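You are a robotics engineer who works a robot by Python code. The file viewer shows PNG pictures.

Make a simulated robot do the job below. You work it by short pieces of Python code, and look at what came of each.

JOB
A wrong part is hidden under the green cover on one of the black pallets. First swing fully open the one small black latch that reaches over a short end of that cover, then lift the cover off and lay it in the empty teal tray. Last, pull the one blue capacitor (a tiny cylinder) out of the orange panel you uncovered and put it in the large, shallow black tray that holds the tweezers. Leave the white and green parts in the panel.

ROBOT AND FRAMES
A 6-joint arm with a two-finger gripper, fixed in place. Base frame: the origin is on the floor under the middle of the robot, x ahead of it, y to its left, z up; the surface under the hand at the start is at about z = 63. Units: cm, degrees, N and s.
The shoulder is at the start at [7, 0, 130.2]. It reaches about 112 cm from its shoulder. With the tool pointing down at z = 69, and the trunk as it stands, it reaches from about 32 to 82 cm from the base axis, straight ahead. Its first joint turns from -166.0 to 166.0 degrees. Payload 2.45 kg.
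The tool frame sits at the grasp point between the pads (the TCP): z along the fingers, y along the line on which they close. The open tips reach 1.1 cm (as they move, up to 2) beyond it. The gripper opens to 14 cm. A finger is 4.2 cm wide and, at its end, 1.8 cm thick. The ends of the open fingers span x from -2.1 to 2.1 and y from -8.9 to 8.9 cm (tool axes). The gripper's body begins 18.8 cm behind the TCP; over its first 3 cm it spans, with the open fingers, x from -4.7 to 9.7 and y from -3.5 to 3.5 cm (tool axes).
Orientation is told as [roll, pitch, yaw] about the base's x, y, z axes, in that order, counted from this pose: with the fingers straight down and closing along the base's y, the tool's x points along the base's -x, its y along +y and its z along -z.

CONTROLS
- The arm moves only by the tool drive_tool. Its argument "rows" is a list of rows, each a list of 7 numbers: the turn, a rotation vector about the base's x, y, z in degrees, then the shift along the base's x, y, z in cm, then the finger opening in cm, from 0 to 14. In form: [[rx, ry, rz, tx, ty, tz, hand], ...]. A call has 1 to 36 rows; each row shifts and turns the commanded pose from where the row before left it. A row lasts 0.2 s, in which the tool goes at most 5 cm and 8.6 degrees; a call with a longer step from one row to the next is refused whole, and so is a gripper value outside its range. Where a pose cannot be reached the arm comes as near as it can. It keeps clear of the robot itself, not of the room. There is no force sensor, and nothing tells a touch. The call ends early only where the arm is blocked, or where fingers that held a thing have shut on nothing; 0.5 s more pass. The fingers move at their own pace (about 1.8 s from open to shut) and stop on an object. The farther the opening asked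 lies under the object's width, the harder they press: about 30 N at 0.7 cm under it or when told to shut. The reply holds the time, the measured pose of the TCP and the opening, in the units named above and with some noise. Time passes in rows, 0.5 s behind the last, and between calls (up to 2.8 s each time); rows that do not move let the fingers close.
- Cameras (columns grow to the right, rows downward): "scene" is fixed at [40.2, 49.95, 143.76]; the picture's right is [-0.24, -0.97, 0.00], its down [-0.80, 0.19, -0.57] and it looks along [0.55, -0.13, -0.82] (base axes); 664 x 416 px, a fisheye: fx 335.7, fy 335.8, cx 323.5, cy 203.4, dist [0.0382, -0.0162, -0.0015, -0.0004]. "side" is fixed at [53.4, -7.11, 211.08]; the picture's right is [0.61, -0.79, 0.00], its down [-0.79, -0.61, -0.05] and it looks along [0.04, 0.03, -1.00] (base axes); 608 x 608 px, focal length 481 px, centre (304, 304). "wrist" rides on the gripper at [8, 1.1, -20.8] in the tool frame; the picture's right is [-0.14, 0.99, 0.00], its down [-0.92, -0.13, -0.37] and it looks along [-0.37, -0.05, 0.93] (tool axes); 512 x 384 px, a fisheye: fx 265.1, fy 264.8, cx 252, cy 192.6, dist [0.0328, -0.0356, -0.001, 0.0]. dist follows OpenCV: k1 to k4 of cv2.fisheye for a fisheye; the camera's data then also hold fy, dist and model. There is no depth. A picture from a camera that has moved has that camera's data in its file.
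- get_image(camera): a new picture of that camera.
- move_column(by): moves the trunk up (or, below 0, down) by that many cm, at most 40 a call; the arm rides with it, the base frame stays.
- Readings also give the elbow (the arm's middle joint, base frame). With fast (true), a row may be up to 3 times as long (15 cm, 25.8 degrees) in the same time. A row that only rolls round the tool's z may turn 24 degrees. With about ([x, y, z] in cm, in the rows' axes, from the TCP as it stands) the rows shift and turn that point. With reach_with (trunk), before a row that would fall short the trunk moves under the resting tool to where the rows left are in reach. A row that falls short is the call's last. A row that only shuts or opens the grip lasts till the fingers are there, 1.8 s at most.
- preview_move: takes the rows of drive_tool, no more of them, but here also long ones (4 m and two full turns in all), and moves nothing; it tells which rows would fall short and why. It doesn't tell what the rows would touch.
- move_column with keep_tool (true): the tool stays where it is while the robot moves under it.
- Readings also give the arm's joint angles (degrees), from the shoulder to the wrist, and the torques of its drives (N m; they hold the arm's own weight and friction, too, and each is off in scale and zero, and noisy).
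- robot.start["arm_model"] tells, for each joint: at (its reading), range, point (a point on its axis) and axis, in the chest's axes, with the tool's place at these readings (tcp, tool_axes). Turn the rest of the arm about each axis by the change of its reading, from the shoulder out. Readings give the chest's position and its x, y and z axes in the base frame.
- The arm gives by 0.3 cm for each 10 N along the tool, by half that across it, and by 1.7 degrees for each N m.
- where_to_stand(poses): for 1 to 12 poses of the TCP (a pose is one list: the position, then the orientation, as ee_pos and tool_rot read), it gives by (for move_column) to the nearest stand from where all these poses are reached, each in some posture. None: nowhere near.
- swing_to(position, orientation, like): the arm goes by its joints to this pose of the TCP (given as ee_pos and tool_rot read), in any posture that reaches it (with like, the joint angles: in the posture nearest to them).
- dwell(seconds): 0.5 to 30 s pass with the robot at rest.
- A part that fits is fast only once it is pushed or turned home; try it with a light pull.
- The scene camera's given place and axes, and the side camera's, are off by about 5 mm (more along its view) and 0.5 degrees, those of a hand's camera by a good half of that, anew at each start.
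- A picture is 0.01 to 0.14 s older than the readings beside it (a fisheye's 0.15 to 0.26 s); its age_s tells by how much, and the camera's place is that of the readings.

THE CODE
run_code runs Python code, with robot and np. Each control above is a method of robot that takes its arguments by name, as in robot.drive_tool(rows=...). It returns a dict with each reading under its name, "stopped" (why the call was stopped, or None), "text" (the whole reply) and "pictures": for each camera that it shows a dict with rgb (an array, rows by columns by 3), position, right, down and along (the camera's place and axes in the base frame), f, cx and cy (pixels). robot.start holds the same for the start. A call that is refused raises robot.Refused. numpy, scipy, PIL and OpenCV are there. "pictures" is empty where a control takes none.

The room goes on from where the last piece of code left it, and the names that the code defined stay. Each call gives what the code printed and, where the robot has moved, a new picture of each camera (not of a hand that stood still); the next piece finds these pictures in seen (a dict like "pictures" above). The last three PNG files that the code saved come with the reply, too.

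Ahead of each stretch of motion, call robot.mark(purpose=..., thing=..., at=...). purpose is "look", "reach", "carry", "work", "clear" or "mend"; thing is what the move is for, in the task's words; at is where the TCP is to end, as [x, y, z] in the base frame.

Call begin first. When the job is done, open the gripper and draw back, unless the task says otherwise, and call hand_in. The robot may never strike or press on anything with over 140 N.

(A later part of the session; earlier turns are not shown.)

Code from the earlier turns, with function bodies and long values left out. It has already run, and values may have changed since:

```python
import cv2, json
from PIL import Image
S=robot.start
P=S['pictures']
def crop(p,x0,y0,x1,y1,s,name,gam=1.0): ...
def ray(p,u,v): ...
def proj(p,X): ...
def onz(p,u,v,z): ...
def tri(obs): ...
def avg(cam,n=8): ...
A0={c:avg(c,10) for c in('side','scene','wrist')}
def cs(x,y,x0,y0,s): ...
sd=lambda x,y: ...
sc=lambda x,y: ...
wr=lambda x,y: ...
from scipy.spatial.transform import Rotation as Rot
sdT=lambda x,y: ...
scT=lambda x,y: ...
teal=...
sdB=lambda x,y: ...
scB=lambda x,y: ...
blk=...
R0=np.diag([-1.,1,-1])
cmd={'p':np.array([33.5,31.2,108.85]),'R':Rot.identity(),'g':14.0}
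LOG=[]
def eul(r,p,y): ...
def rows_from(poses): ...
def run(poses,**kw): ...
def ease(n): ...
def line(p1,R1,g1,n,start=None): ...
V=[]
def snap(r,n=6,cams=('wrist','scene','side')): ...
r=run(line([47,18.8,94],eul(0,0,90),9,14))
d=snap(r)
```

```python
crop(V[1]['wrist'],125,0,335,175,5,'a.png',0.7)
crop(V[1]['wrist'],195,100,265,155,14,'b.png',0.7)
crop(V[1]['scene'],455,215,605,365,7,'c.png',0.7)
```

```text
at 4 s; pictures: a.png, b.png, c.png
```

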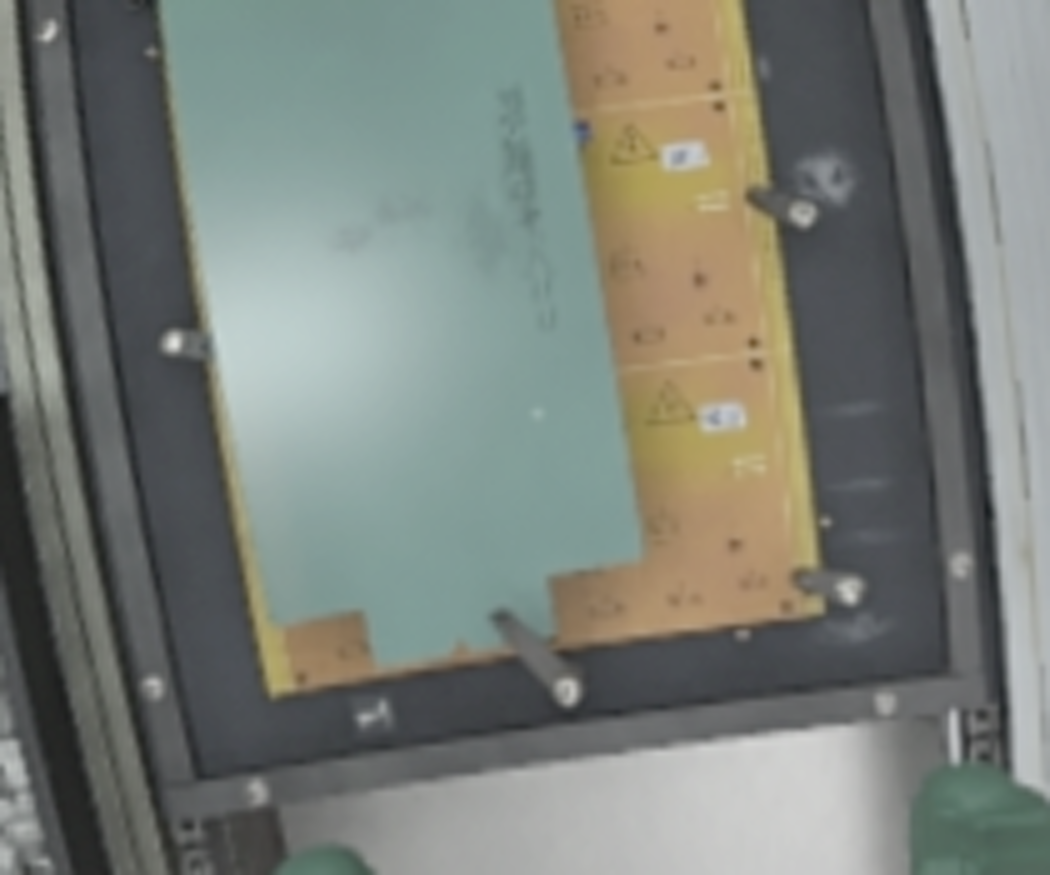

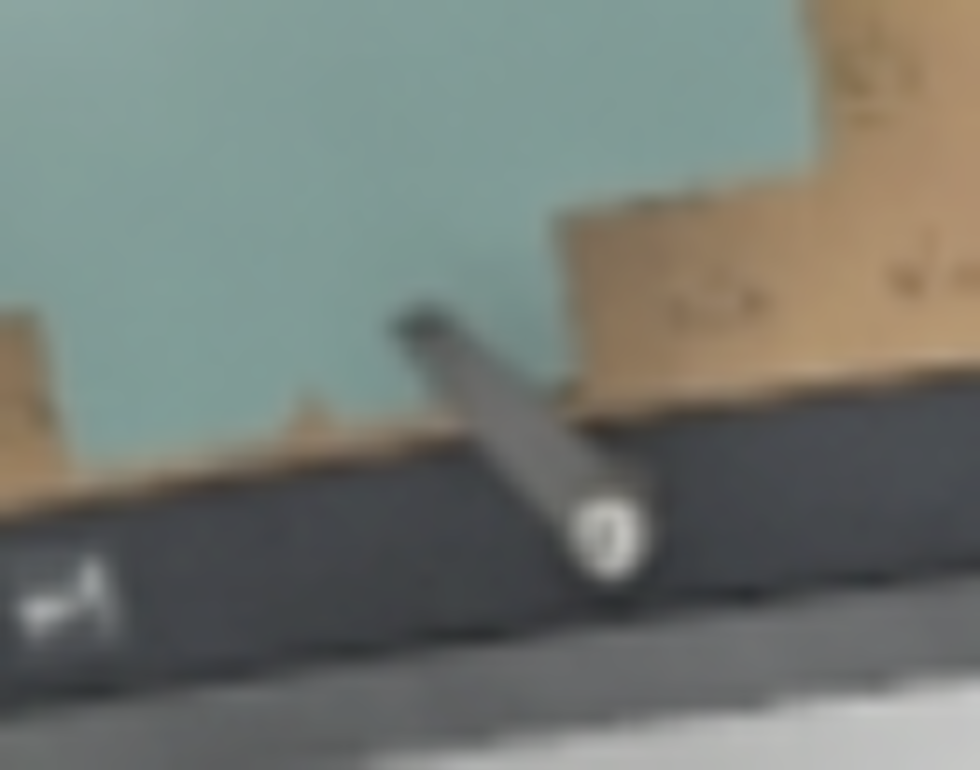

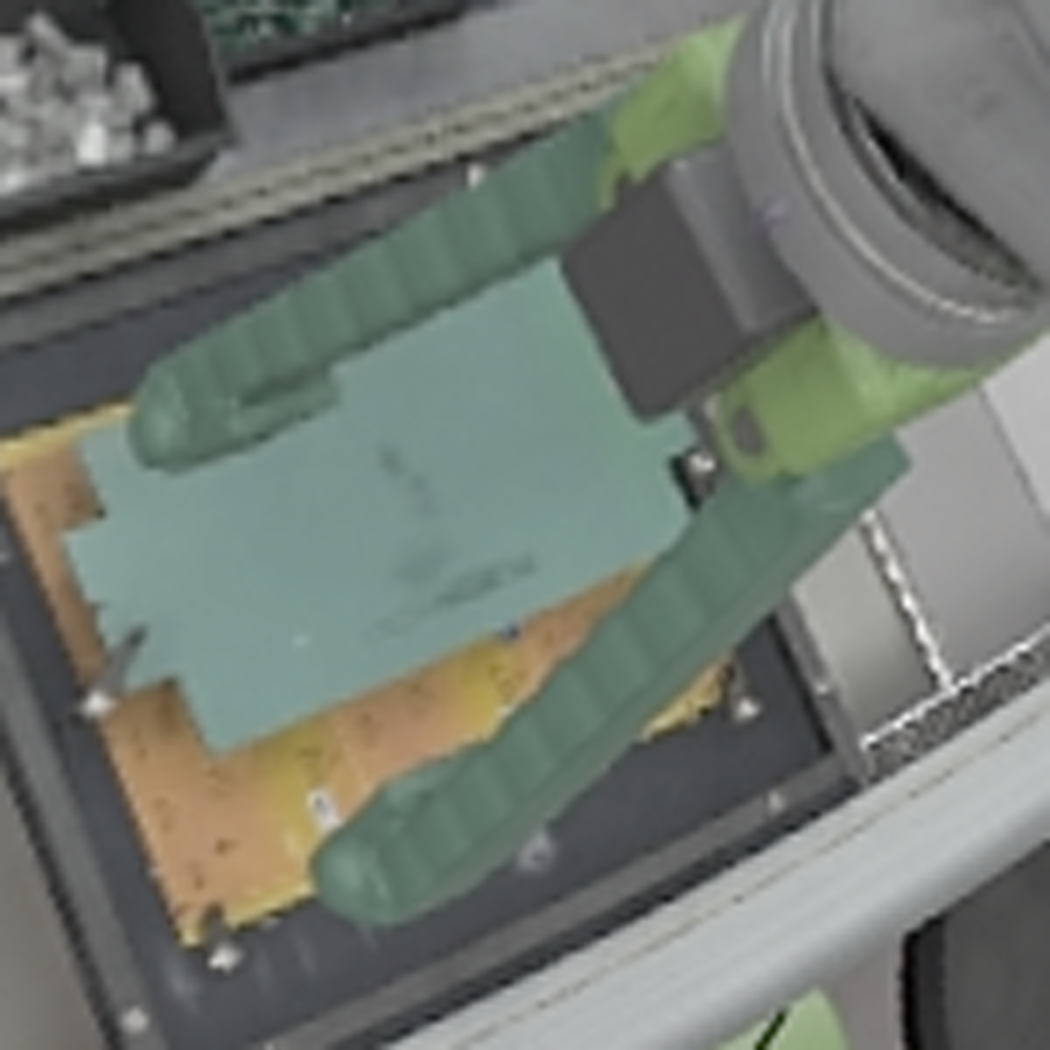

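```python
from scipy.optimize import least_squares
from scipy import ndimage as ndi
def blob(p,u,v,rad=2.5,sign=1):
    g=p['rgbf'].mean(2)*sign
    for it in range(4):
        R=int(np.ceil(rad))+2;x0,y0=int(round(u)),int(round(v))
        ys,xs=np.mgrid[max(y0-R,0):min(y0+R+1,g.shape[0]),max(x0-R,0):min(x0+R+1,g.shape[1])]
        w=g[ys,xs];m=np.hypot(xs-u,ys-v)<=rad
        lo=np.percentile(w[m],25);hi=w[m].max()
        ww=np.clip(w-(lo+0.25*(hi-lo)),0,0.45*(hi-lo))*m
        u,v=(ww*xs).sum()/ww.sum(),(ww*ys).sum()/ww.sum()
    return u,v
OBS={}
def add(name,vi,cam,uv,rad=None,sig=0.4,sign=1):
    if rad: uv=blob(V[vi][cam],*uv,rad,sign); sig=min(sig,0.3)
    OBS[(name,vi,cam)]=(np.array(uv,float),sig)
f_sd=lambda x,y:cs(x,y,185,235,6);f_sc=lambda x,y:cs(x,y,425,225,6);f_w0=lambda x,y:cs(x,y,80,145,6);f_w1=lambda x,y:cs(x,y,125,0,5)
B={'pivot':[(232,305),(263,543),(716,400),(567,691)],
'p_nl':[(152,468),(371,761),(632,178),(848,590)],
'p_nm':[(337,614),(612,650),(362,217),(802,212)],
'p_nr':[(524,760),(819,547),(130,258),None],
'p_r':[(656,639),(781,337),(146,457),None],
'p_fr':[(763,450),(645,130),(254,657),None],
'p_fm':[(570,298),(408,219),None,(175,342)],
's1':[(85,438),(296,814),(719,146),(885,703)],
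's2':[(337,117),(102,317),(821,602),(257,792)],
's3':[(436,121),(164,229),(745,660),(152,686)],
's4':[(114,533),(416,842),(601,90),(960,566)],
's5':[(792,398),(588,92),(295,689),None],
's6':[(825,493),(685,119),(205,649),None],
's7':[(575,816),(884,528),(57,256),None],
's8':[(472,809),(845,626),(113,178),None],
'spot':[(363,414),(437,489),None,(537,413)]}
C={'cov_nl':[(259,393),(368,587),(620,338),(645,561)],
'cov_nr':[(614,668),(778,398),(156,403),None],
'cov_fl':[(394,209),(245,314),(692,587),(272,627)],
'cov_fr':[(755,484),(657,159),(242,632),None],
'tab_fl':[(328,232),(235,397),(714,520),(374,668)],
'in_fl':[(361,253),(270,384),(678,526),(364,610)],
'in_nl':[(289,345),(331,520),(637,397),(547,576)],
'pan_fl':[(374,166),(167,321),(755,584),(271,699)],
'pan_nl':[(153,447),(340,754),(662,187),(825,614)]}
for D,isb in((B,1),(C,0)):
  for k,o in D.items():
    for uv,f,vi,cam,rad in zip(o,(f_sd,f_sc,f_w0,f_w1),(0,0,0,1),('side','scene','wrist','wrist'),(2,2.3,2.2,3.6)):
        if uv is not None: add(k,vi,cam,f(*uv),rad if isb and not (k in('pivot','p_r','s5','s6','s7') and vi==0 and cam!='side') else None)
for k,a,b in [('t1',(127,138),(145,553)),('t2',(829,206),(360,117)),('t3',(801,587),(724,376)),('t4',(96,518),(576,876))]:
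    add(k,0,'side',cs(*a,410,275,7));add(k,0,'scene',cs(*b,535,110,11))
for k,a,b in [('b1',(127,190),(72,420)),('b2',(594,92),(327,52)),('b3',(738,760),(968,303)),('bdot',(538,509),(598,329))]:
    add(k,0,'side',cs(*a,150,80,7));add(k,0,'scene',cs(*b,225,165,6))
add('bdot',0,'wrist',cs(623,498,100,130,3),2);add('bdot',1,'wrist',cs(225,549,0,0,2),2)
def Rtool(p,cam='wrist'):
    return np.stack([p['right'],p['down'],p['along']],1)
def corr(vi,cam,x):
    p=V[vi][cam];q={k:p[k] for k in p}
    M=np.stack([p['right'],p['down'],p['along']],1);pos=np.array(p['position'],float)
    o={'side':0,'scene':6,'wrist':12}[cam]
    pos=pos+M@x[o:o+3];M=M@Rot.from_rotvec(x[o+3:o+6],degrees=True).as_matrix()
    if cam=='wrist' and len(x)>=18+6*vi+6:
        e=x[18+6*vi:24+6*vi];t=np.array(V[vi]['r']['ee_pos']);E=Rot.from_rotvec(e[3:],degrees=True).as_matrix()
        pos=t+E@(pos-t)+e[:3];M=E@M
    q['position']=pos;q['right'],q['down'],q['along']=M.T
    return q
LEVEL=[['s%d'%i for i in range(1,9)],['cov_nl','cov_nr','cov_fl','cov_fr','tab_fl','in_fl','in_nl','spot'],['p_nl','p_nm','p_nr','p_fm'],['pan_fl','pan_nl'],['t1','t2','t3','t4'],['b1','b2','b3']]
def BA(show=True):
    global XC,PT
    names=sorted({k[0] for k in OBS});names=[n for n in names if sum(k[0]==n for k in OBS)>1]
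    nc=18+6*len(V)
    X0=np.array([tri([(V[k[1]][k[2]],*OBS[k][0]) for k in OBS if k[0]==n])[0] for n in names])
    sg=np.array([.4,.4,.7,.35,.35,.35]*2+[.22,.22,.3,.2,.2,.2]+[.04,.04,.04,.1,.1,.1]*len(V))
    groups={}
    for k in OBS:
        if k[0] in names: groups.setdefault(k[1:],[]).append(k)
    def res(x):
        X=x[nc:].reshape(-1,3);out=[x[:nc]/sg]
        for (vi,cam),ks in groups.items():
            uv=proj(corr(vi,cam,x[:nc]),X[[names.index(k[0]) for k in ks]])
            out.append(((uv-np.array([OBS[k][0] for k in ks]))/np.array([OBS[k][1] for k in ks])[:,None]).ravel())
        for L in LEVEL:
            z=X[[names.index(n) for n in L if n in names],2];out.append((z-z.mean())/0.03)
        return np.concatenate(out)
    s=least_squares(res,np.r_[np.zeros(nc),X0.ravel()],loss='soft_l1',f_scale=2)
    cov=np.linalg.inv(s.jac.T@s.jac);sd_=np.sqrt(np.diag(cov))
    XC=s.x[:nc];PT=dict(zip(names,s.x[nc:].reshape(-1,3)))
    print('cams',XC[:18].round(2).reshape(3,6),'sd wrist',sd_[12:18].round(2),'rms',np.sqrt(np.mean(s.fun**2)));print(XC[18:].reshape(-1,6).round(2))
    if show:
        for i,n in enumerate(names): print(n,PT[n].round(2),sd_[nc+3*i:nc+3*i+3].round(2))
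    for k in OBS:
        if k[0] in names:
            e=proj(corr(k[1],k[2],XC),PT[k[0]])[0]-OBS[k][0]
            if np.linalg.norm(e)>0.9: print('big',k,e.round(2))
BA()
```

```text
cams [[ 0.07  0.12 -0.33 -0.43  0.24 -0.02]
 [ 0.22  0.46  1.02 -0.56 -0.02  0.22]
 [-0.17  0.17 -0.1  -0.18 -0.02  0.  ]] sd wrist [0.12 0.18 0.25 0.14 0.12 0.15] rms 0.552466002852576
[[-0.   -0.    0.   -0.   -0.02  0.01]
 [ 0.    0.   -0.    0.01  0.   -0.01]]
b1 [78.96 60.16 78.89] [0.23 0.21 0.41]
b2 [93.68 47.96 78.89] [0.29 0.2  0.41]
b3 [75.81 26.6  78.9 ] [0.19 0.13 0.41]
bdot [79.37 40.06 76.61] [0.2  0.13 0.4 ]
cov_fl [57.22 13.96 77.18] [0.11 0.12 0.38]
cov_fr [57.55 -7.07 77.18] [0.16 0.22 0.38]
cov_nl [46.33 13.78 77.18] [0.09 0.12 0.38]
cov_nr [46.56 -7.13 77.17] [0.14 0.22 0.38]
in_fl [54.46 14.01 77.17] [0.1  0.12 0.38]
in_nl [49.03 13.88 77.17] [0.09 0.11 0.38]
p_fm [58.87  5.01 76.38] [0.13 0.16 0.38]
p_fr [58.66 -6.51 77.9 ] [0.15 0.21 0.4 ]
p_nl [40.57 15.51 76.38] [0.09 0.11 0.38]
p_nm [40.52  4.47 76.38] [0.11 0.15 0.38]
p_nr [40.5  -6.48 76.39] [0.13 0.21 0.38]
p_r [48.66 -8.04 77.85] [0.14 0.22 0.4 ]
pan_fl [58.2  16.22 75.77] [0.12 0.11 0.39]
pan_nl [41.27 16.24 75.76] [0.09 0.11 0.39]
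pivot [48.97 17.1  77.89] [0.09 0.1  0.39]
s1 [39.83 18.94 76.46] [0.08 0.09 0.38]
s2 [58.98 18.9  76.46] [0.11 0.1  0.38]
s3 [61.53 15.09 76.45] [0.12 0.12 0.38]
s4 [37.21 15.1  76.46] [0.1  0.11 0.38]
s5 [61.51 -6.08 76.45] [0.16 0.21 0.38]
s6 [ 58.93 -10.04  76.46] [0.16 0.23 0.38]
s7 [ 39.95 -10.01  76.46] [0.14 0.22 0.38]
s8 [37.22 -6.03 76.46] [0.13 0.2  0.38]
spot [48.64  9.28 77.17] [0.1  0.13 0.38]
t1 [ 81.65 -29.35  78.6 ] [0.28 0.35 0.46]
t2 [ 96.42 -52.97  78.6 ] [0.4  0.5  0.46]
t3 [ 83.71 -61.    78.6 ] [0.36 0.54 0.46]
t4 [ 68.84 -37.4   78.6 ] [0.25 0.39 0.46]
tab_fl [54.42 15.66 77.18] [0.1  0.11 0.38]
big ('cov_nl', 0, 'scene') [-0.94  0.11]
big ('cov_fr', 0, 'side') [ 0.32 -1.17]
at 4 s; pictures: none, as the robot has not moved
```

```python
def cam(vi,c='wrist'): return corr(vi,c,XC)
X,e=tri([(cam(1),*cs(420,328,195,100,14)),(cam(0),*f_w0(670,437)),(cam(0,'scene'),*f_sc(300,483)),(cam(0,'side'),*cs(520,472,205,260,18))])
print(X,e,np.degrees(np.arctan2(*(X-PT['pivot'])[1::-1])),np.linalg.norm((X-PT['pivot'])[:2]))
for uv in [(490,410),(550,478),(440,350)]:
    Y=onz(cam(1),*cs(*uv,195,100,14),77.6);print(Y.round(2),np.degrees(np.arctan2(*(Y-PT['pivot'])[1::-1])))
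def toolpose(vi):
    r=V[vi]['r'];return np.array(r['ee_pos']),eul(*r['tool_rot']).as_matrix()@R0
def overlay(vi,c,x0,y0,x1,y1,s,name,tp=(),wp=(),gam=0.7):
    p=cam(vi,c);im=(255*(p['rgbf'][y0:y1,x0:x1]/255.)**gam).astype(np.uint8);im=cv2.resize(im,None,fx=s,fy=s,interpolation=cv2.INTER_CUBIC)
    t,R=toolpose(vi)
    for L,col in(([t+R@np.array(a,float) for a in tp],(255,0,0)),(wp,(255,255,0))):
        for X in L:
            u,v=proj(p,X)[0];cv2.circle(im,(int(round((u-x0+.5)*s-.5)),int(round((v-y0+.5)*s-.5))),3,col,-1)
    Image.fromarray(im).save(name)
tp=[(x,y,z) for x in(-2.1,-1,0,1,2.1) for y in(-4.5,4.5) for z in (0,1.6)]
overlay(1,'wrist',150,135,360,240,5,'a.png',tp)
overlay(1,'scene',455,245,555,365,8,'b.png',tp)
overlay(1,'side',160,240,240,320,12,'c.png',tp)
```

```text
[50.56121747 14.78657552 77.50548819] [0.01, 0.11, 0.11, 0.06] -55.46183756374516 2.8030762996476133
[49.98 15.71 77.6 ] -53.93100824051972
[49.49 16.49 77.6 ] -49.220074898329756
[50.38 15.03 77.6 ] -55.754578028846666
at 4 s; pictures: a.png, b.png, c.png
```

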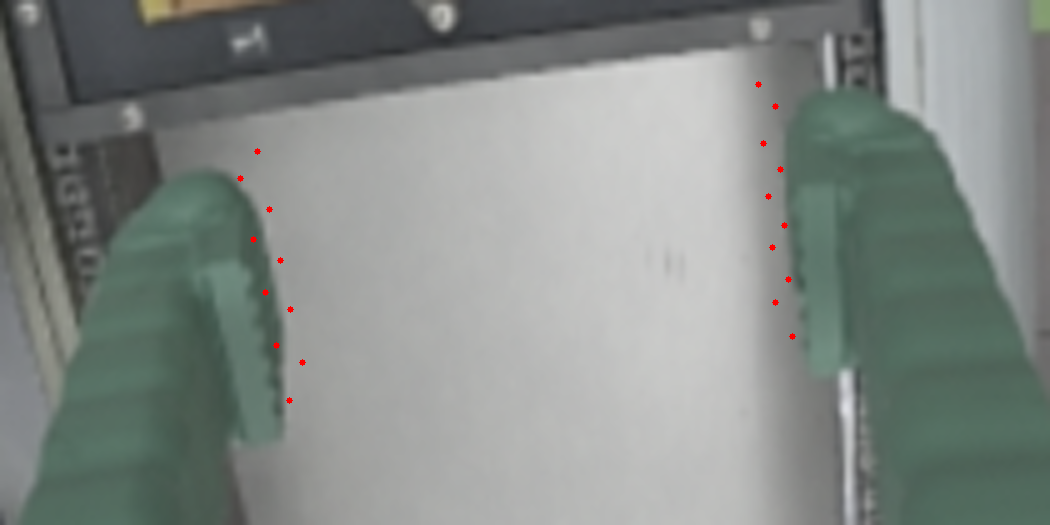

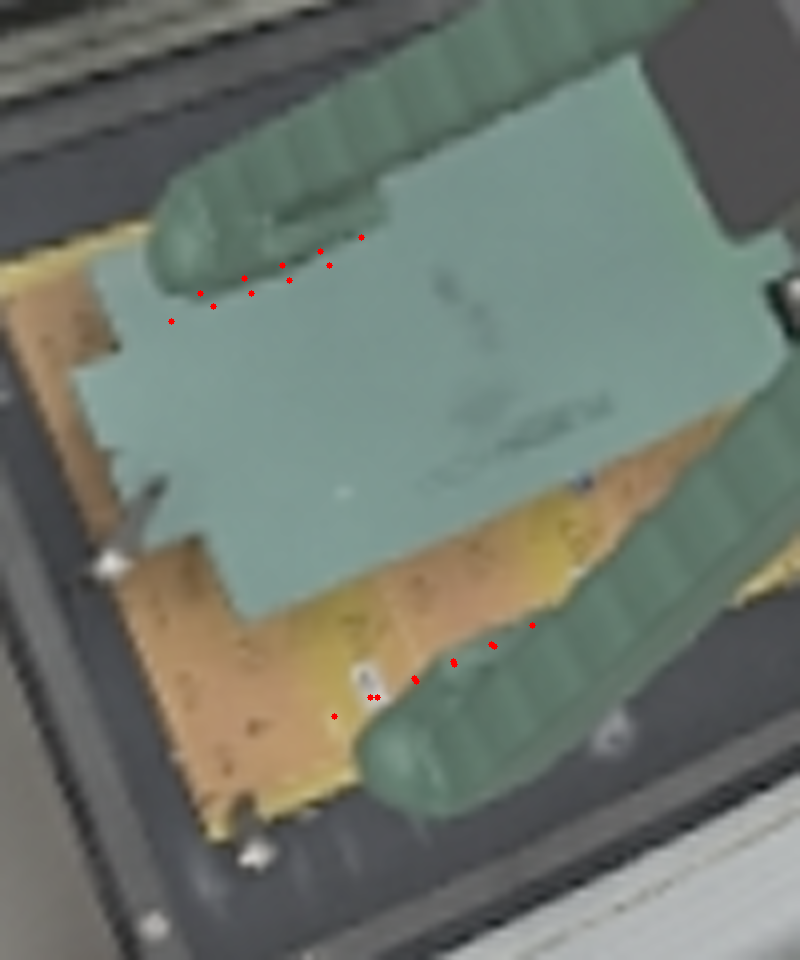

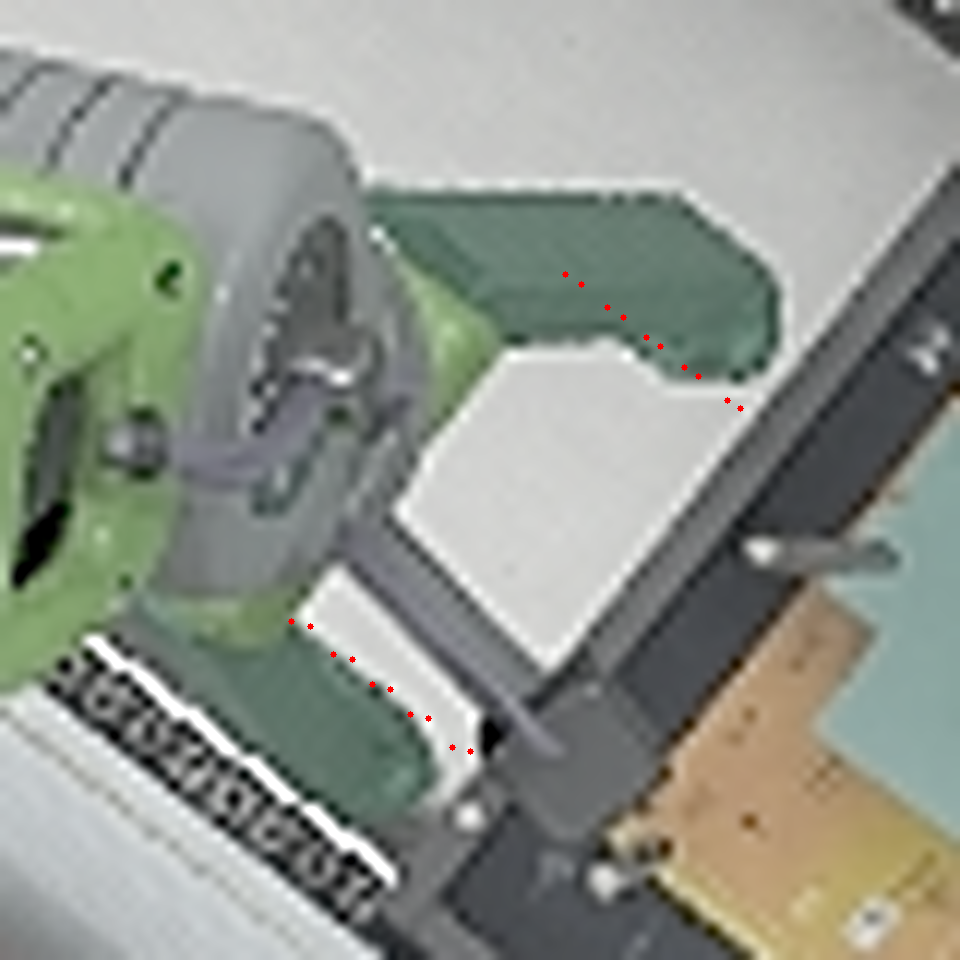

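```python
def enh(p,x0,y0,x1,y1,s,name=None,lo=20,hi=130,sharp=0.8):
    im=p['rgbf'].copy();im=im+sharp*(im-cv2.GaussianBlur(im,(0,0),1.0))
    im=cv2.resize(im[y0:y1,x0:x1],None,fx=s,fy=s,interpolation=cv2.INTER_CUBIC)
    im=np.clip((im-lo)/(hi-lo)*255,0,255).astype(np.uint8)
    if name: Image.fromarray(im).save(name)
    return im
Image.fromarray(np.hstack([enh(V[1]['wrist'],160,160,215,235,10),enh(V[1]['wrist'],300,145,355,220,10)])).save('a.png')
Image.fromarray(np.hstack([enh(V[0]['wrist'],135,165,190,240,10),enh(V[0]['wrist'],325,143,380,218,10)])).save('b.png')
enh(V[1]['scene'],465,240,545,355,9,'c.png',20,160)
```

```text
at 4 s; pictures: a.png, b.png, c.png
```

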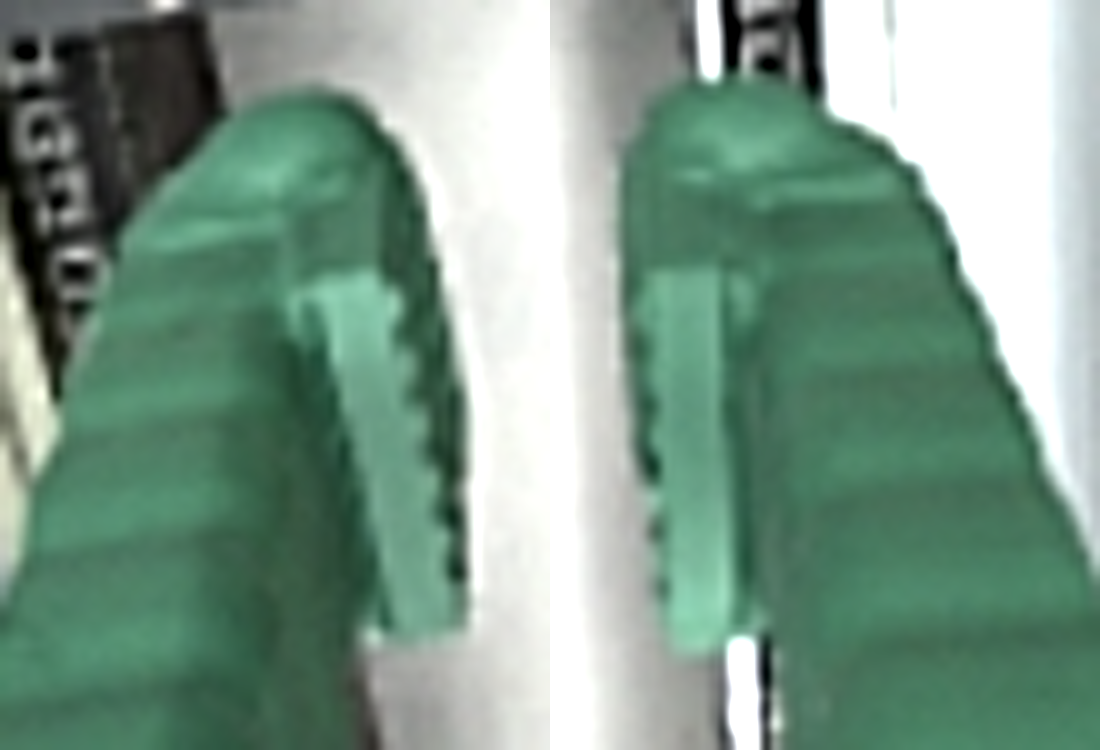

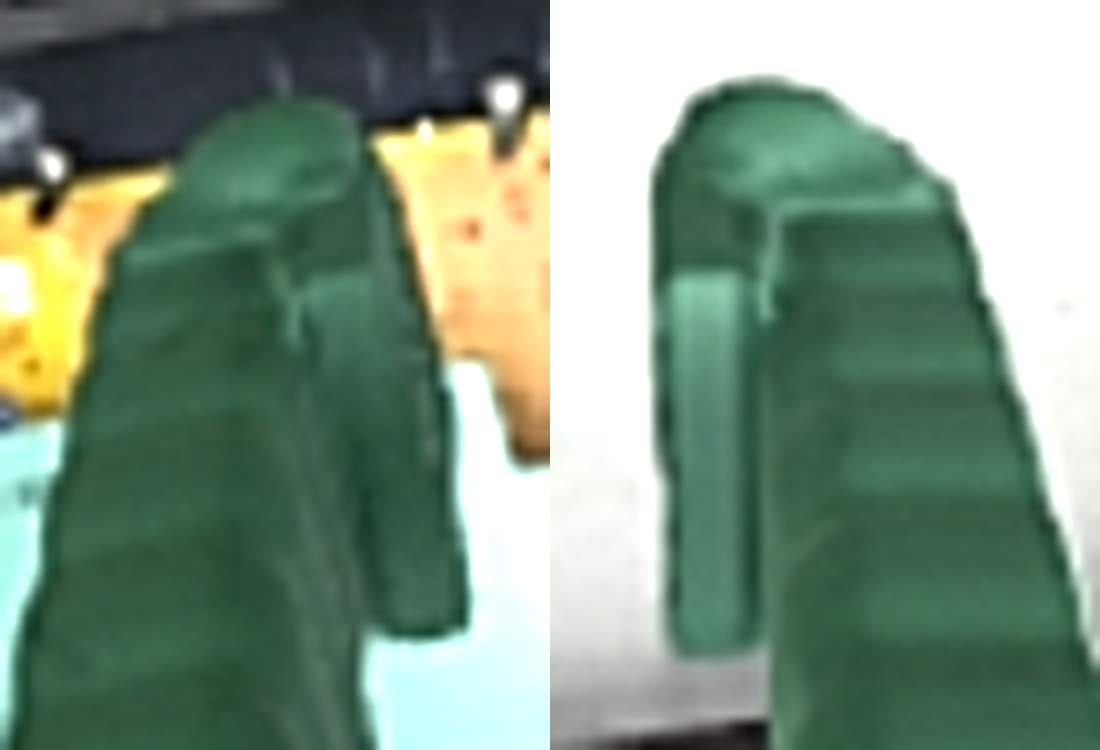

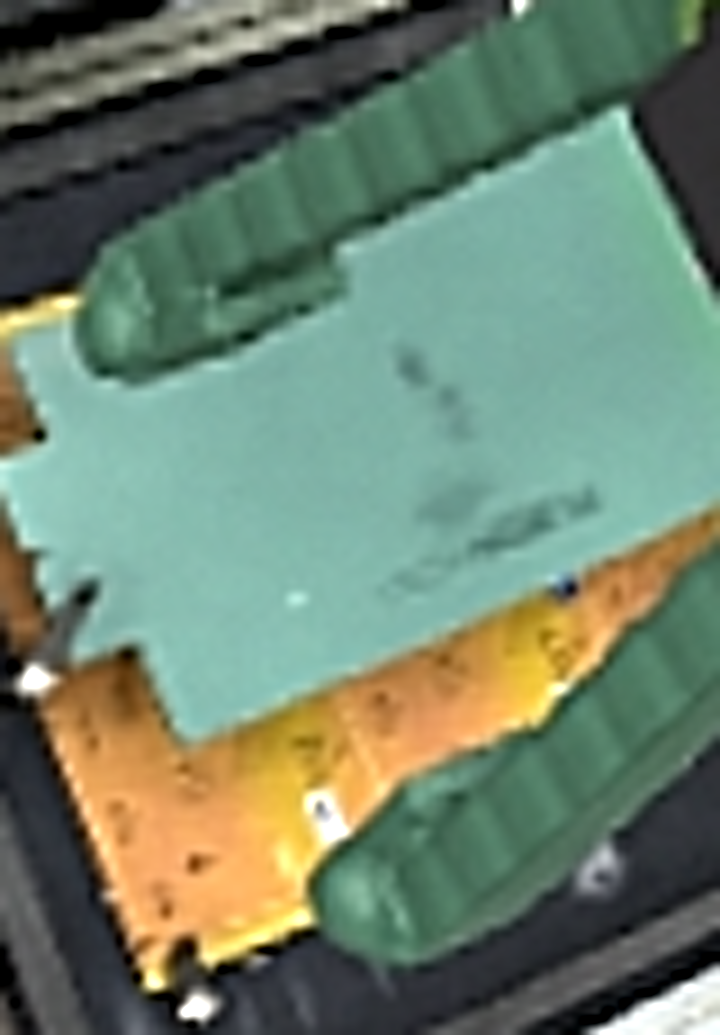

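```python
def u(a): return np.array([np.cos(np.radians(a)),np.sin(np.radians(a)),0])
pv=PT['pivot'].copy();t=pv+2.3*u(-55);t[2]=82.0
robot.mark(purpose='reach',thing='small black latch',at=[float(t[0]),float(t[1]),79.3])
r=run(line(t,eul(0,0,125),1.8,8))
d=snap(r,10)
crop(d['wrist'],150,20,400,240,4,'a.png',0.7)
enh(d['wrist'],205,130,300,225,10,'b.png',10,170)
enh(d['scene'],445,255,535,345,10,'c.png',10,170)
```

```text
time: 5.9
ee_pos: [50.41, 15.21, 82.0]
tool_rot: [0.0, -0.1, 125.2]
grip_width: 1.74
joint angles: [-19.2, 54.1, 0.0, 116.9, 0.6, 9.0, -106.4]
joint torques: [0.24, -24.49, 0.08, -4.03, -0.04, -0.06, -0.03]
elbow: [40.91, 12.16, 151.34]
joints allow a turn about the tool's z of: [280.0, -70.0]
trunk travel left (down, up): [-11.2, 11.8]
chest position: [3.92, -0.05, 130.13]
chest axes: [[1.0, 0.0, 0.0001], [0.0, 1.0, 0.0001], [-0.0001, -0.0001, 1.0]]
cmd [50.29 15.21 82.  ] [  0.   0. 125.] stopped None
at 6 s; pictures: scene, wrist, side, a.png, b.png, c.png
```

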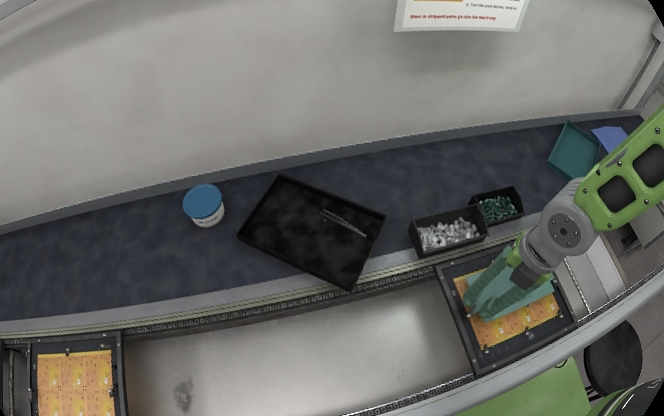

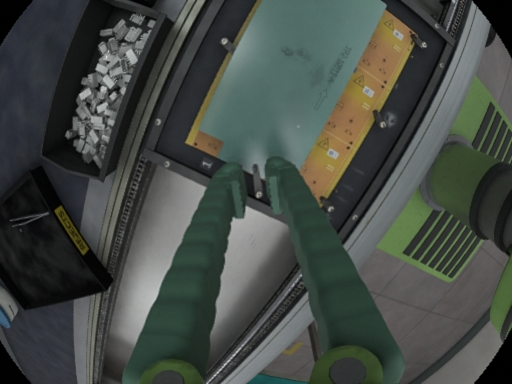

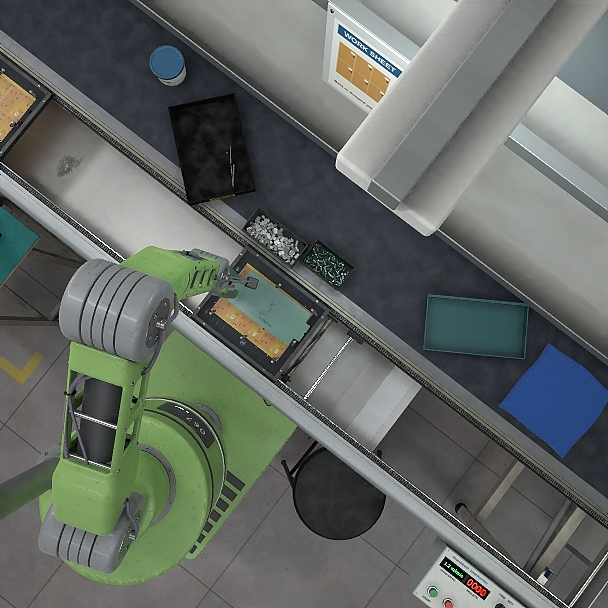

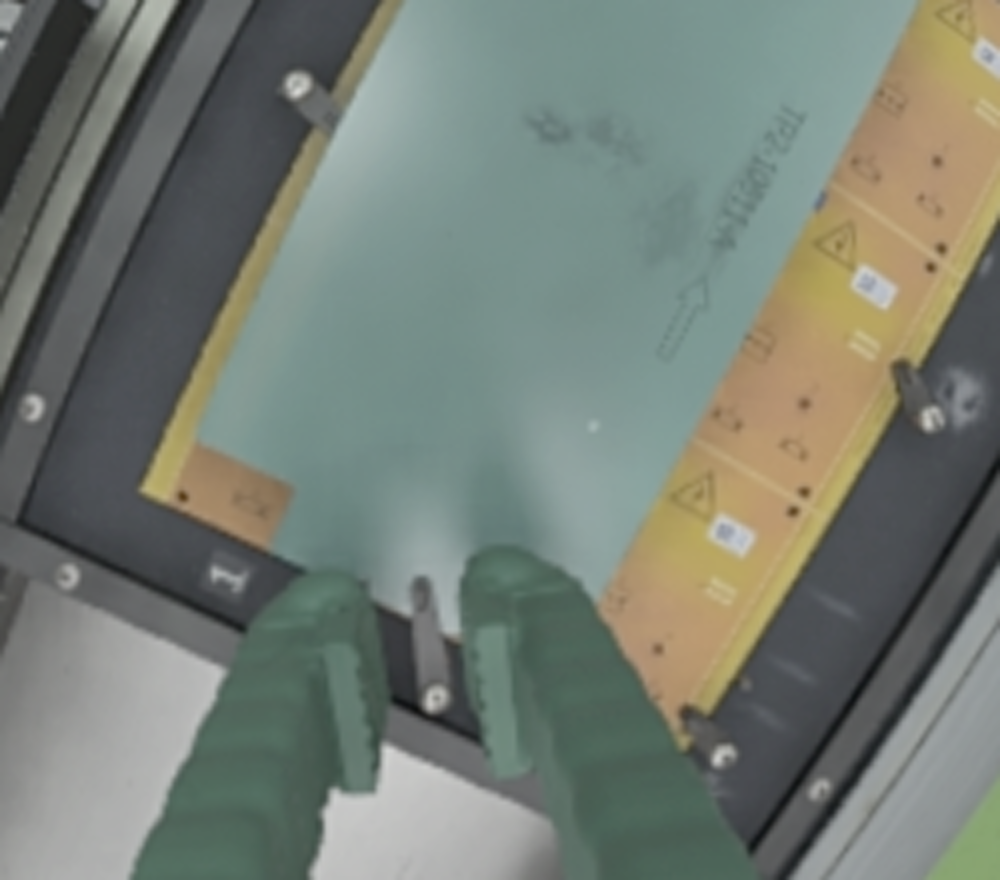

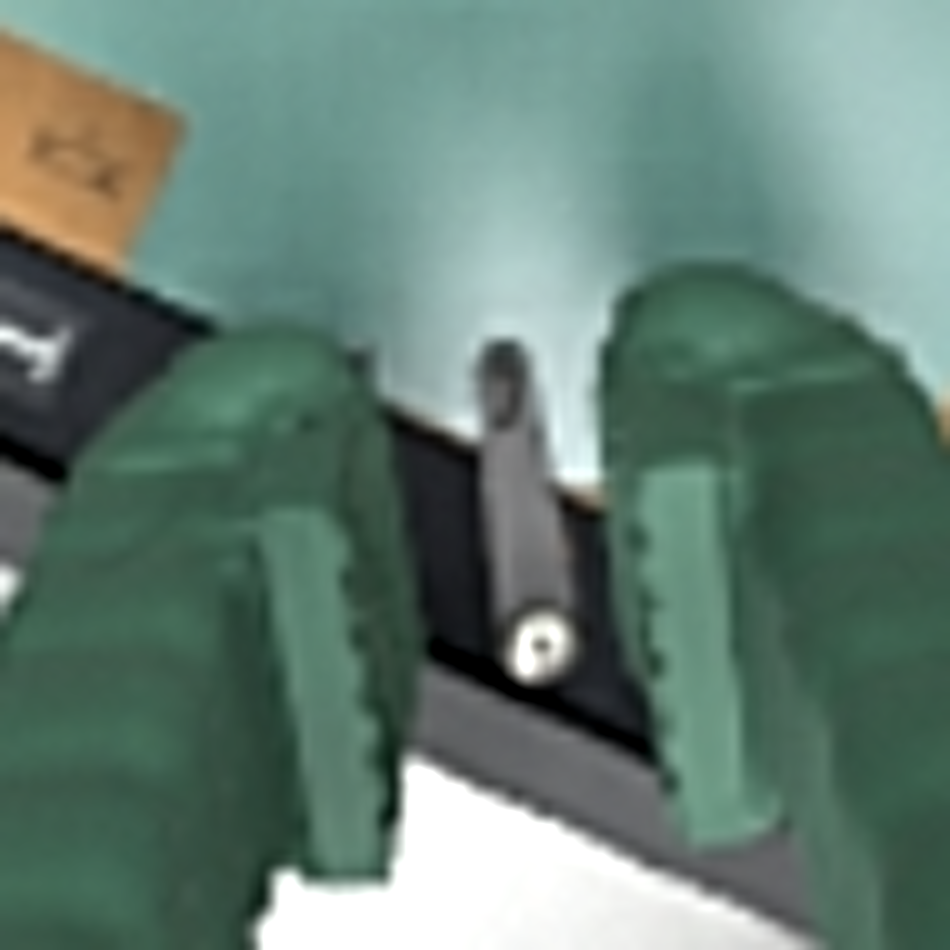

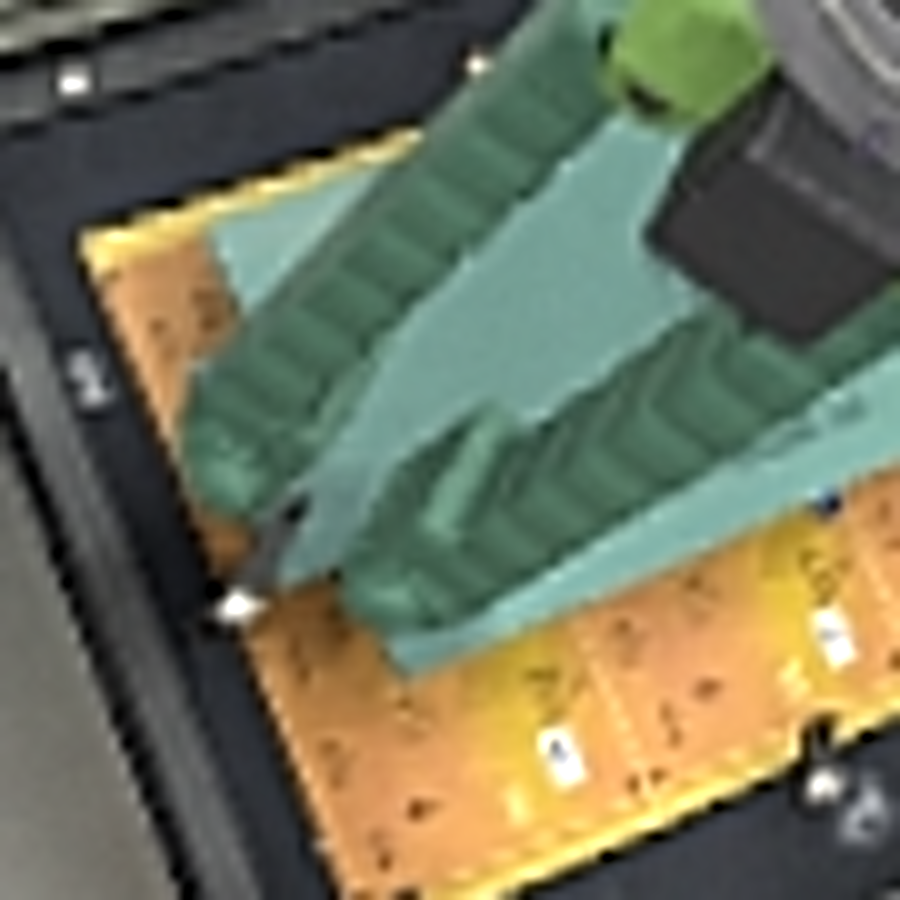

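```python
def autoadd(vi,names,dia=0.62):
    p=corr(vi,'wrist',XC)
    for n in names:
        uv=proj(p,PT[n])[0];dist=np.linalg.norm(PT[n]-p['position'])
        if 5<uv[0]<506 and 5<uv[1]<378:
            rad=max(2.2,265*dia/2/dist+1.6);add(n,vi,'wrist',uv,rad);print(n,uv.round(1),(OBS[(n,vi,'wrist')][0]-uv).round(2))
autoadd(2,['pivot','p_nl','p_nm','p_nr','p_fm','s2','s3','s4','s7','s8'])
f_w2=lambda x,y:cs(x,y,150,20,4)
add('spot',2,'wrist',f_w2(593,426),2.5)
for n,uv in {'cov_fl':(198,443),'in_fl':(296,485),'pan_fl':(139,491)}.items(): add(n,2,'wrist',f_w2(*uv))
H={'h1':[(301,679),(182,496)],'h2':[(757,364),(793,511)],'h3':[(754,343),(804,492)],'h4':[(718,106),(931,267)],'h5':[(715,86),(941,248)],'h6':[(700,280),(804,403)],'h7':[(735,545),(658,649)],'h8':[(661,27),(937,161)]}
for n,(a,b) in H.items():
    add(n,1,'wrist',f_w1(*a),2,sign=-1);add(n,2,'wrist',f_w2(*b),2.5,sign=-1)
LEVEL[3]+=list(H)
add('ltip',1,'wrist',cs(420,328,195,100,14),sig=0.7);add('ltip',2,'wrist',cs(503,375,205,130,10),sig=0.7)
BA()
overlay(2,'wrist',130,0,460,240,3,'a.png',wp=list(PT.values()))
```

```text
pivot [258.2 193.9] [0.21 0.17]
p_nl [329.3 208.4] [ 0.68 -0.05]
p_nm [381.1 124.9] [ 1.18 -0.95]
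p_nr [422.3  45.7] [ 1.12 -1.2 ]
p_fm [224.3  41.6] [-0.31 -0.7 ]
s2 [166.9 163.4] [0.2 0.3]
s3 [158.6 121.3] [-0.25  0.06]
s4 [353.6 217.2] [ 0.54 -0.46]
s7 [435.4  27. ] [ 0.72 -1.47]
s8 [440.1  66.2] [ 0.87 -1.22]
cams [[ 0.04  0.06 -0.21 -0.44  0.24 -0.08]
 [ 0.24  0.42  1.06 -0.59  0.01  0.15]
 [-0.16  0.2  -0.09 -0.19 -0.09 -0.02]] sd wrist [0.1  0.15 0.24 0.12 0.11 0.15] rms 0.5405719353240895
[[ 0.01  0.    0.01 -0.01 -0.03  0.06]
 [-0.01 -0.02  0.01 -0.05  0.03  0.05]
 [ 0.    0.02 -0.01  0.06 -0.01 -0.13]]
b1 [78.86 60.08 79.01] [0.19 0.18 0.36]
b2 [93.56 47.92 79.01] [0.22 0.18 0.36]
b3 [75.76 26.59 79.02] [0.15 0.12 0.35]
bdot [79.29 40.02 76.73] [0.16 0.12 0.33]
cov_fl [57.16 13.99 77.34] [0.08 0.08 0.31]
cov_fr [57.57 -7.05 77.32] [0.14 0.16 0.31]
cov_nl [46.35 13.77 77.33] [0.08 0.09 0.31]
cov_nr [46.6  -7.12 77.32] [0.12 0.16 0.31]
h1 [57.08 15.81 75.87] [0.08 0.08 0.31]
h2 [42.39  8.65 75.87] [0.08 0.09 0.31]
h3 [42.38  8.02 75.87] [0.08 0.09 0.31]
h4 [42.37  0.81 75.86] [0.1  0.11 0.31]
h5 [42.37  0.17 75.87] [0.1  0.12 0.31]
h6 [43.65  5.98 75.87] [0.09 0.1  0.31]
h7 [43.7  13.81 75.87] [0.07 0.08 0.31]
h8 [43.65 -1.86 75.87] [0.1  0.12 0.31]
in_fl [54.47 13.95 77.31] [0.08 0.08 0.31]
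in_nl [49.05 13.87 77.32] [0.08 0.08 0.31]
ltip [50.57 14.79 77.77] [0.09 0.12 0.5 ]
p_fm [58.87  5.04 76.57] [0.09 0.1  0.31]
p_fr [58.67 -6.48 78.07] [0.13 0.15 0.33]
p_nl [40.61 15.5  76.57] [0.07 0.07 0.31]
p_nm [40.56  4.46 76.57] [0.09 0.1  0.31]
p_nr [40.53 -6.47 76.58] [0.11 0.14 0.31]
p_r [48.7  -8.01 78.02] [0.12 0.16 0.34]
pan_fl [58.2  16.2  75.87] [0.08 0.08 0.31]
pan_nl [41.3  16.21 75.87] [0.08 0.08 0.31]
pivot [48.98 17.09 78.08] [0.07 0.07 0.31]
s1 [39.87 18.91 76.62] [0.07 0.07 0.31]
s2 [58.95 18.9  76.63] [0.08 0.07 0.31]
s3 [61.51 15.1  76.62] [0.09 0.08 0.31]
s4 [37.27 15.07 76.61] [0.07 0.08 0.31]
s5 [61.51 -6.05 76.62] [0.13 0.15 0.31]
s6 [ 58.94 -10.    76.62] [0.14 0.16 0.31]
s7 [ 40.01 -10.01  76.62] [0.12 0.15 0.31]
s8 [37.27 -6.02 76.62] [0.11 0.14 0.31]
spot [48.68  9.28 77.31] [0.08 0.09 0.31]
t1 [ 81.63 -29.24  78.8 ] [0.23 0.26 0.4 ]
t2 [ 96.39 -52.8   78.8 ] [0.33 0.37 0.4 ]
t3 [ 83.72 -60.82  78.8 ] [0.31 0.39 0.4 ]
t4 [ 68.85 -37.28  78.79] [0.22 0.28 0.4 ]
tab_fl [54.42 15.65 77.33] [0.08 0.08 0.31]
big ('cov_nl', 0, 'scene') [-0.96  0.11]
big ('cov_fr', 0, 'side') [ 0.36 -1.15]
big ('in_nl', 0, 'wrist') [0.24 0.87]
at 6 s; pictures: a.png
```

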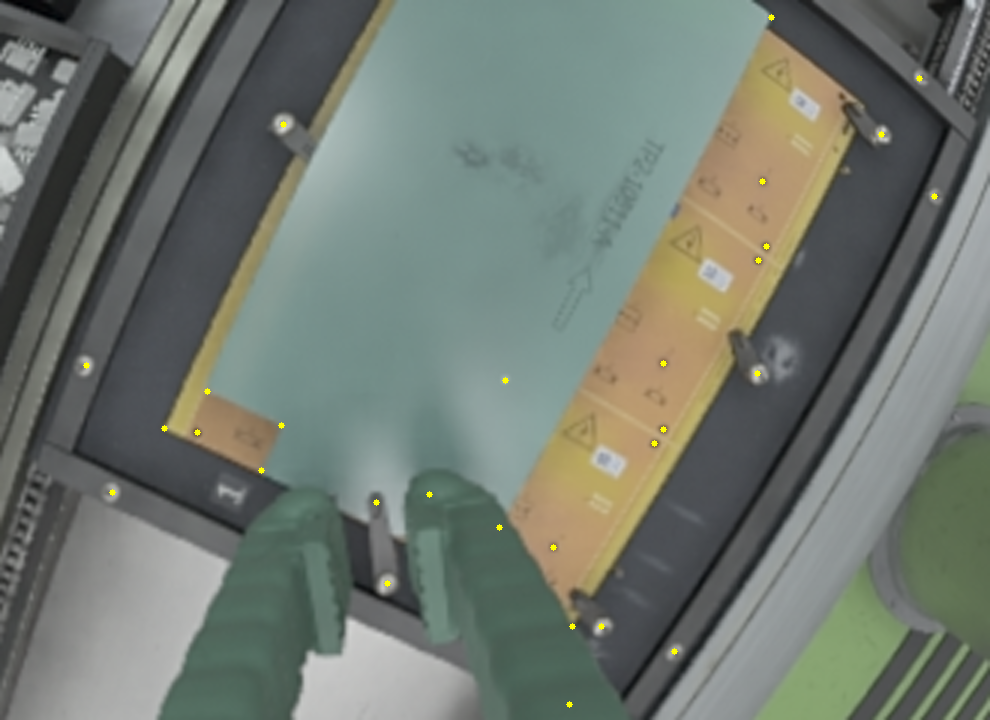

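```python
def camtool(vi):
    p=corr(vi,'wrist',XC[:18]);t,R=toolpose(vi);q=dict(p)
    q['position']=R.T@(p['position']-t)
    for k in('right','down','along'): q[k]=R.T@p[k]
    return q
for vi in range(3): print(camtool(vi)['position'].round(2),camtool(vi)['along'].round(4))
# pad top edge: centre of near end and far end
F={0:[cs(330,272,135,165,10),cs(412,636,135,165,10),cs(703-550,272,325,143,10),cs(705-550,655,325,143,10)],
   1:[cs(345,277,160,160,10),cs(418,637,160,160,10),cs(682-550,270,300,145,10),cs(699-550,652,300,145,10)],
   2:[cs(297,510,205,130,10),cs(343,878,205,130,10),cs(678,465,205,130,10),cs(718,843,205,130,10)]}
for vi,f in F.items():
    q=camtool(vi)
    for z in(-1,-2,-3):
        Y=np.array([onz(q,*a,z) for a in f]);print(vi,z,Y[:,:2].round(2).tolist(),'mid',((Y[0]+Y[2])/2)[1].round(2),((Y[1]+Y[3])/2)[1].round(2))
tp=[(x,y,z) for x in(-2.1,-1,0,1,2.1) for y in(-.9,.9) for z in (2,)]
overlay(2,'wrist',205,130,300,225,10,'a.png',tp)
overlay(2,'scene',455,275,510,330,16,'b.png',tp)
enh(V[2]['wrist'],120,330,410,384,4,'c.png',10,170)
```

```text
[  7.91   0.97 -20.94] [-0.3668 -0.0525  0.9288]
[  7.79   0.96 -21.06] [-0.3689 -0.0542  0.9279]
[  7.8    0.86 -21.05] [-0.3679 -0.0519  0.9285]
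0 -1 [[1.08, -7.13], [-2.39, -7.31], [1.03, 7.17], [-2.43, 7.14]] mid 0.02 -0.09
0 -2 [[1.42, -6.73], [-1.88, -6.9], [1.38, 6.86], [-1.91, 6.83]] mid 0.07 -0.03
0 -3 [[1.77, -6.32], [-1.36, -6.48], [1.72, 6.55], [-1.39, 6.52]] mid 0.12 0.02
1 -1 [[0.94, -4.86], [-2.43, -4.97], [0.95, 4.88], [-2.48, 4.84]] mid 0.01 -0.07
1 -2 [[1.28, -4.57], [-1.92, -4.68], [1.29, 4.68], [-1.97, 4.65]] mid 0.06 -0.01
1 -3 [[1.62, -4.28], [-1.41, -4.38], [1.63, 4.49], [-1.46, 4.46]] mid 0.1 0.04
2 -1 [[1.08, -1.52], [-2.23, -1.68], [1.03, 1.55], [-2.36, 1.51]] mid 0.01 -0.09
2 -2 [[1.42, -1.4], [-1.73, -1.56], [1.37, 1.51], [-1.85, 1.47]] mid 0.06 -0.04
2 -3 [[1.75, -1.28], [-1.23, -1.43], [1.71, 1.48], [-1.35, 1.44]] mid 0.1 0.01
at 6 s; pictures: a.png, b.png, c.png
```

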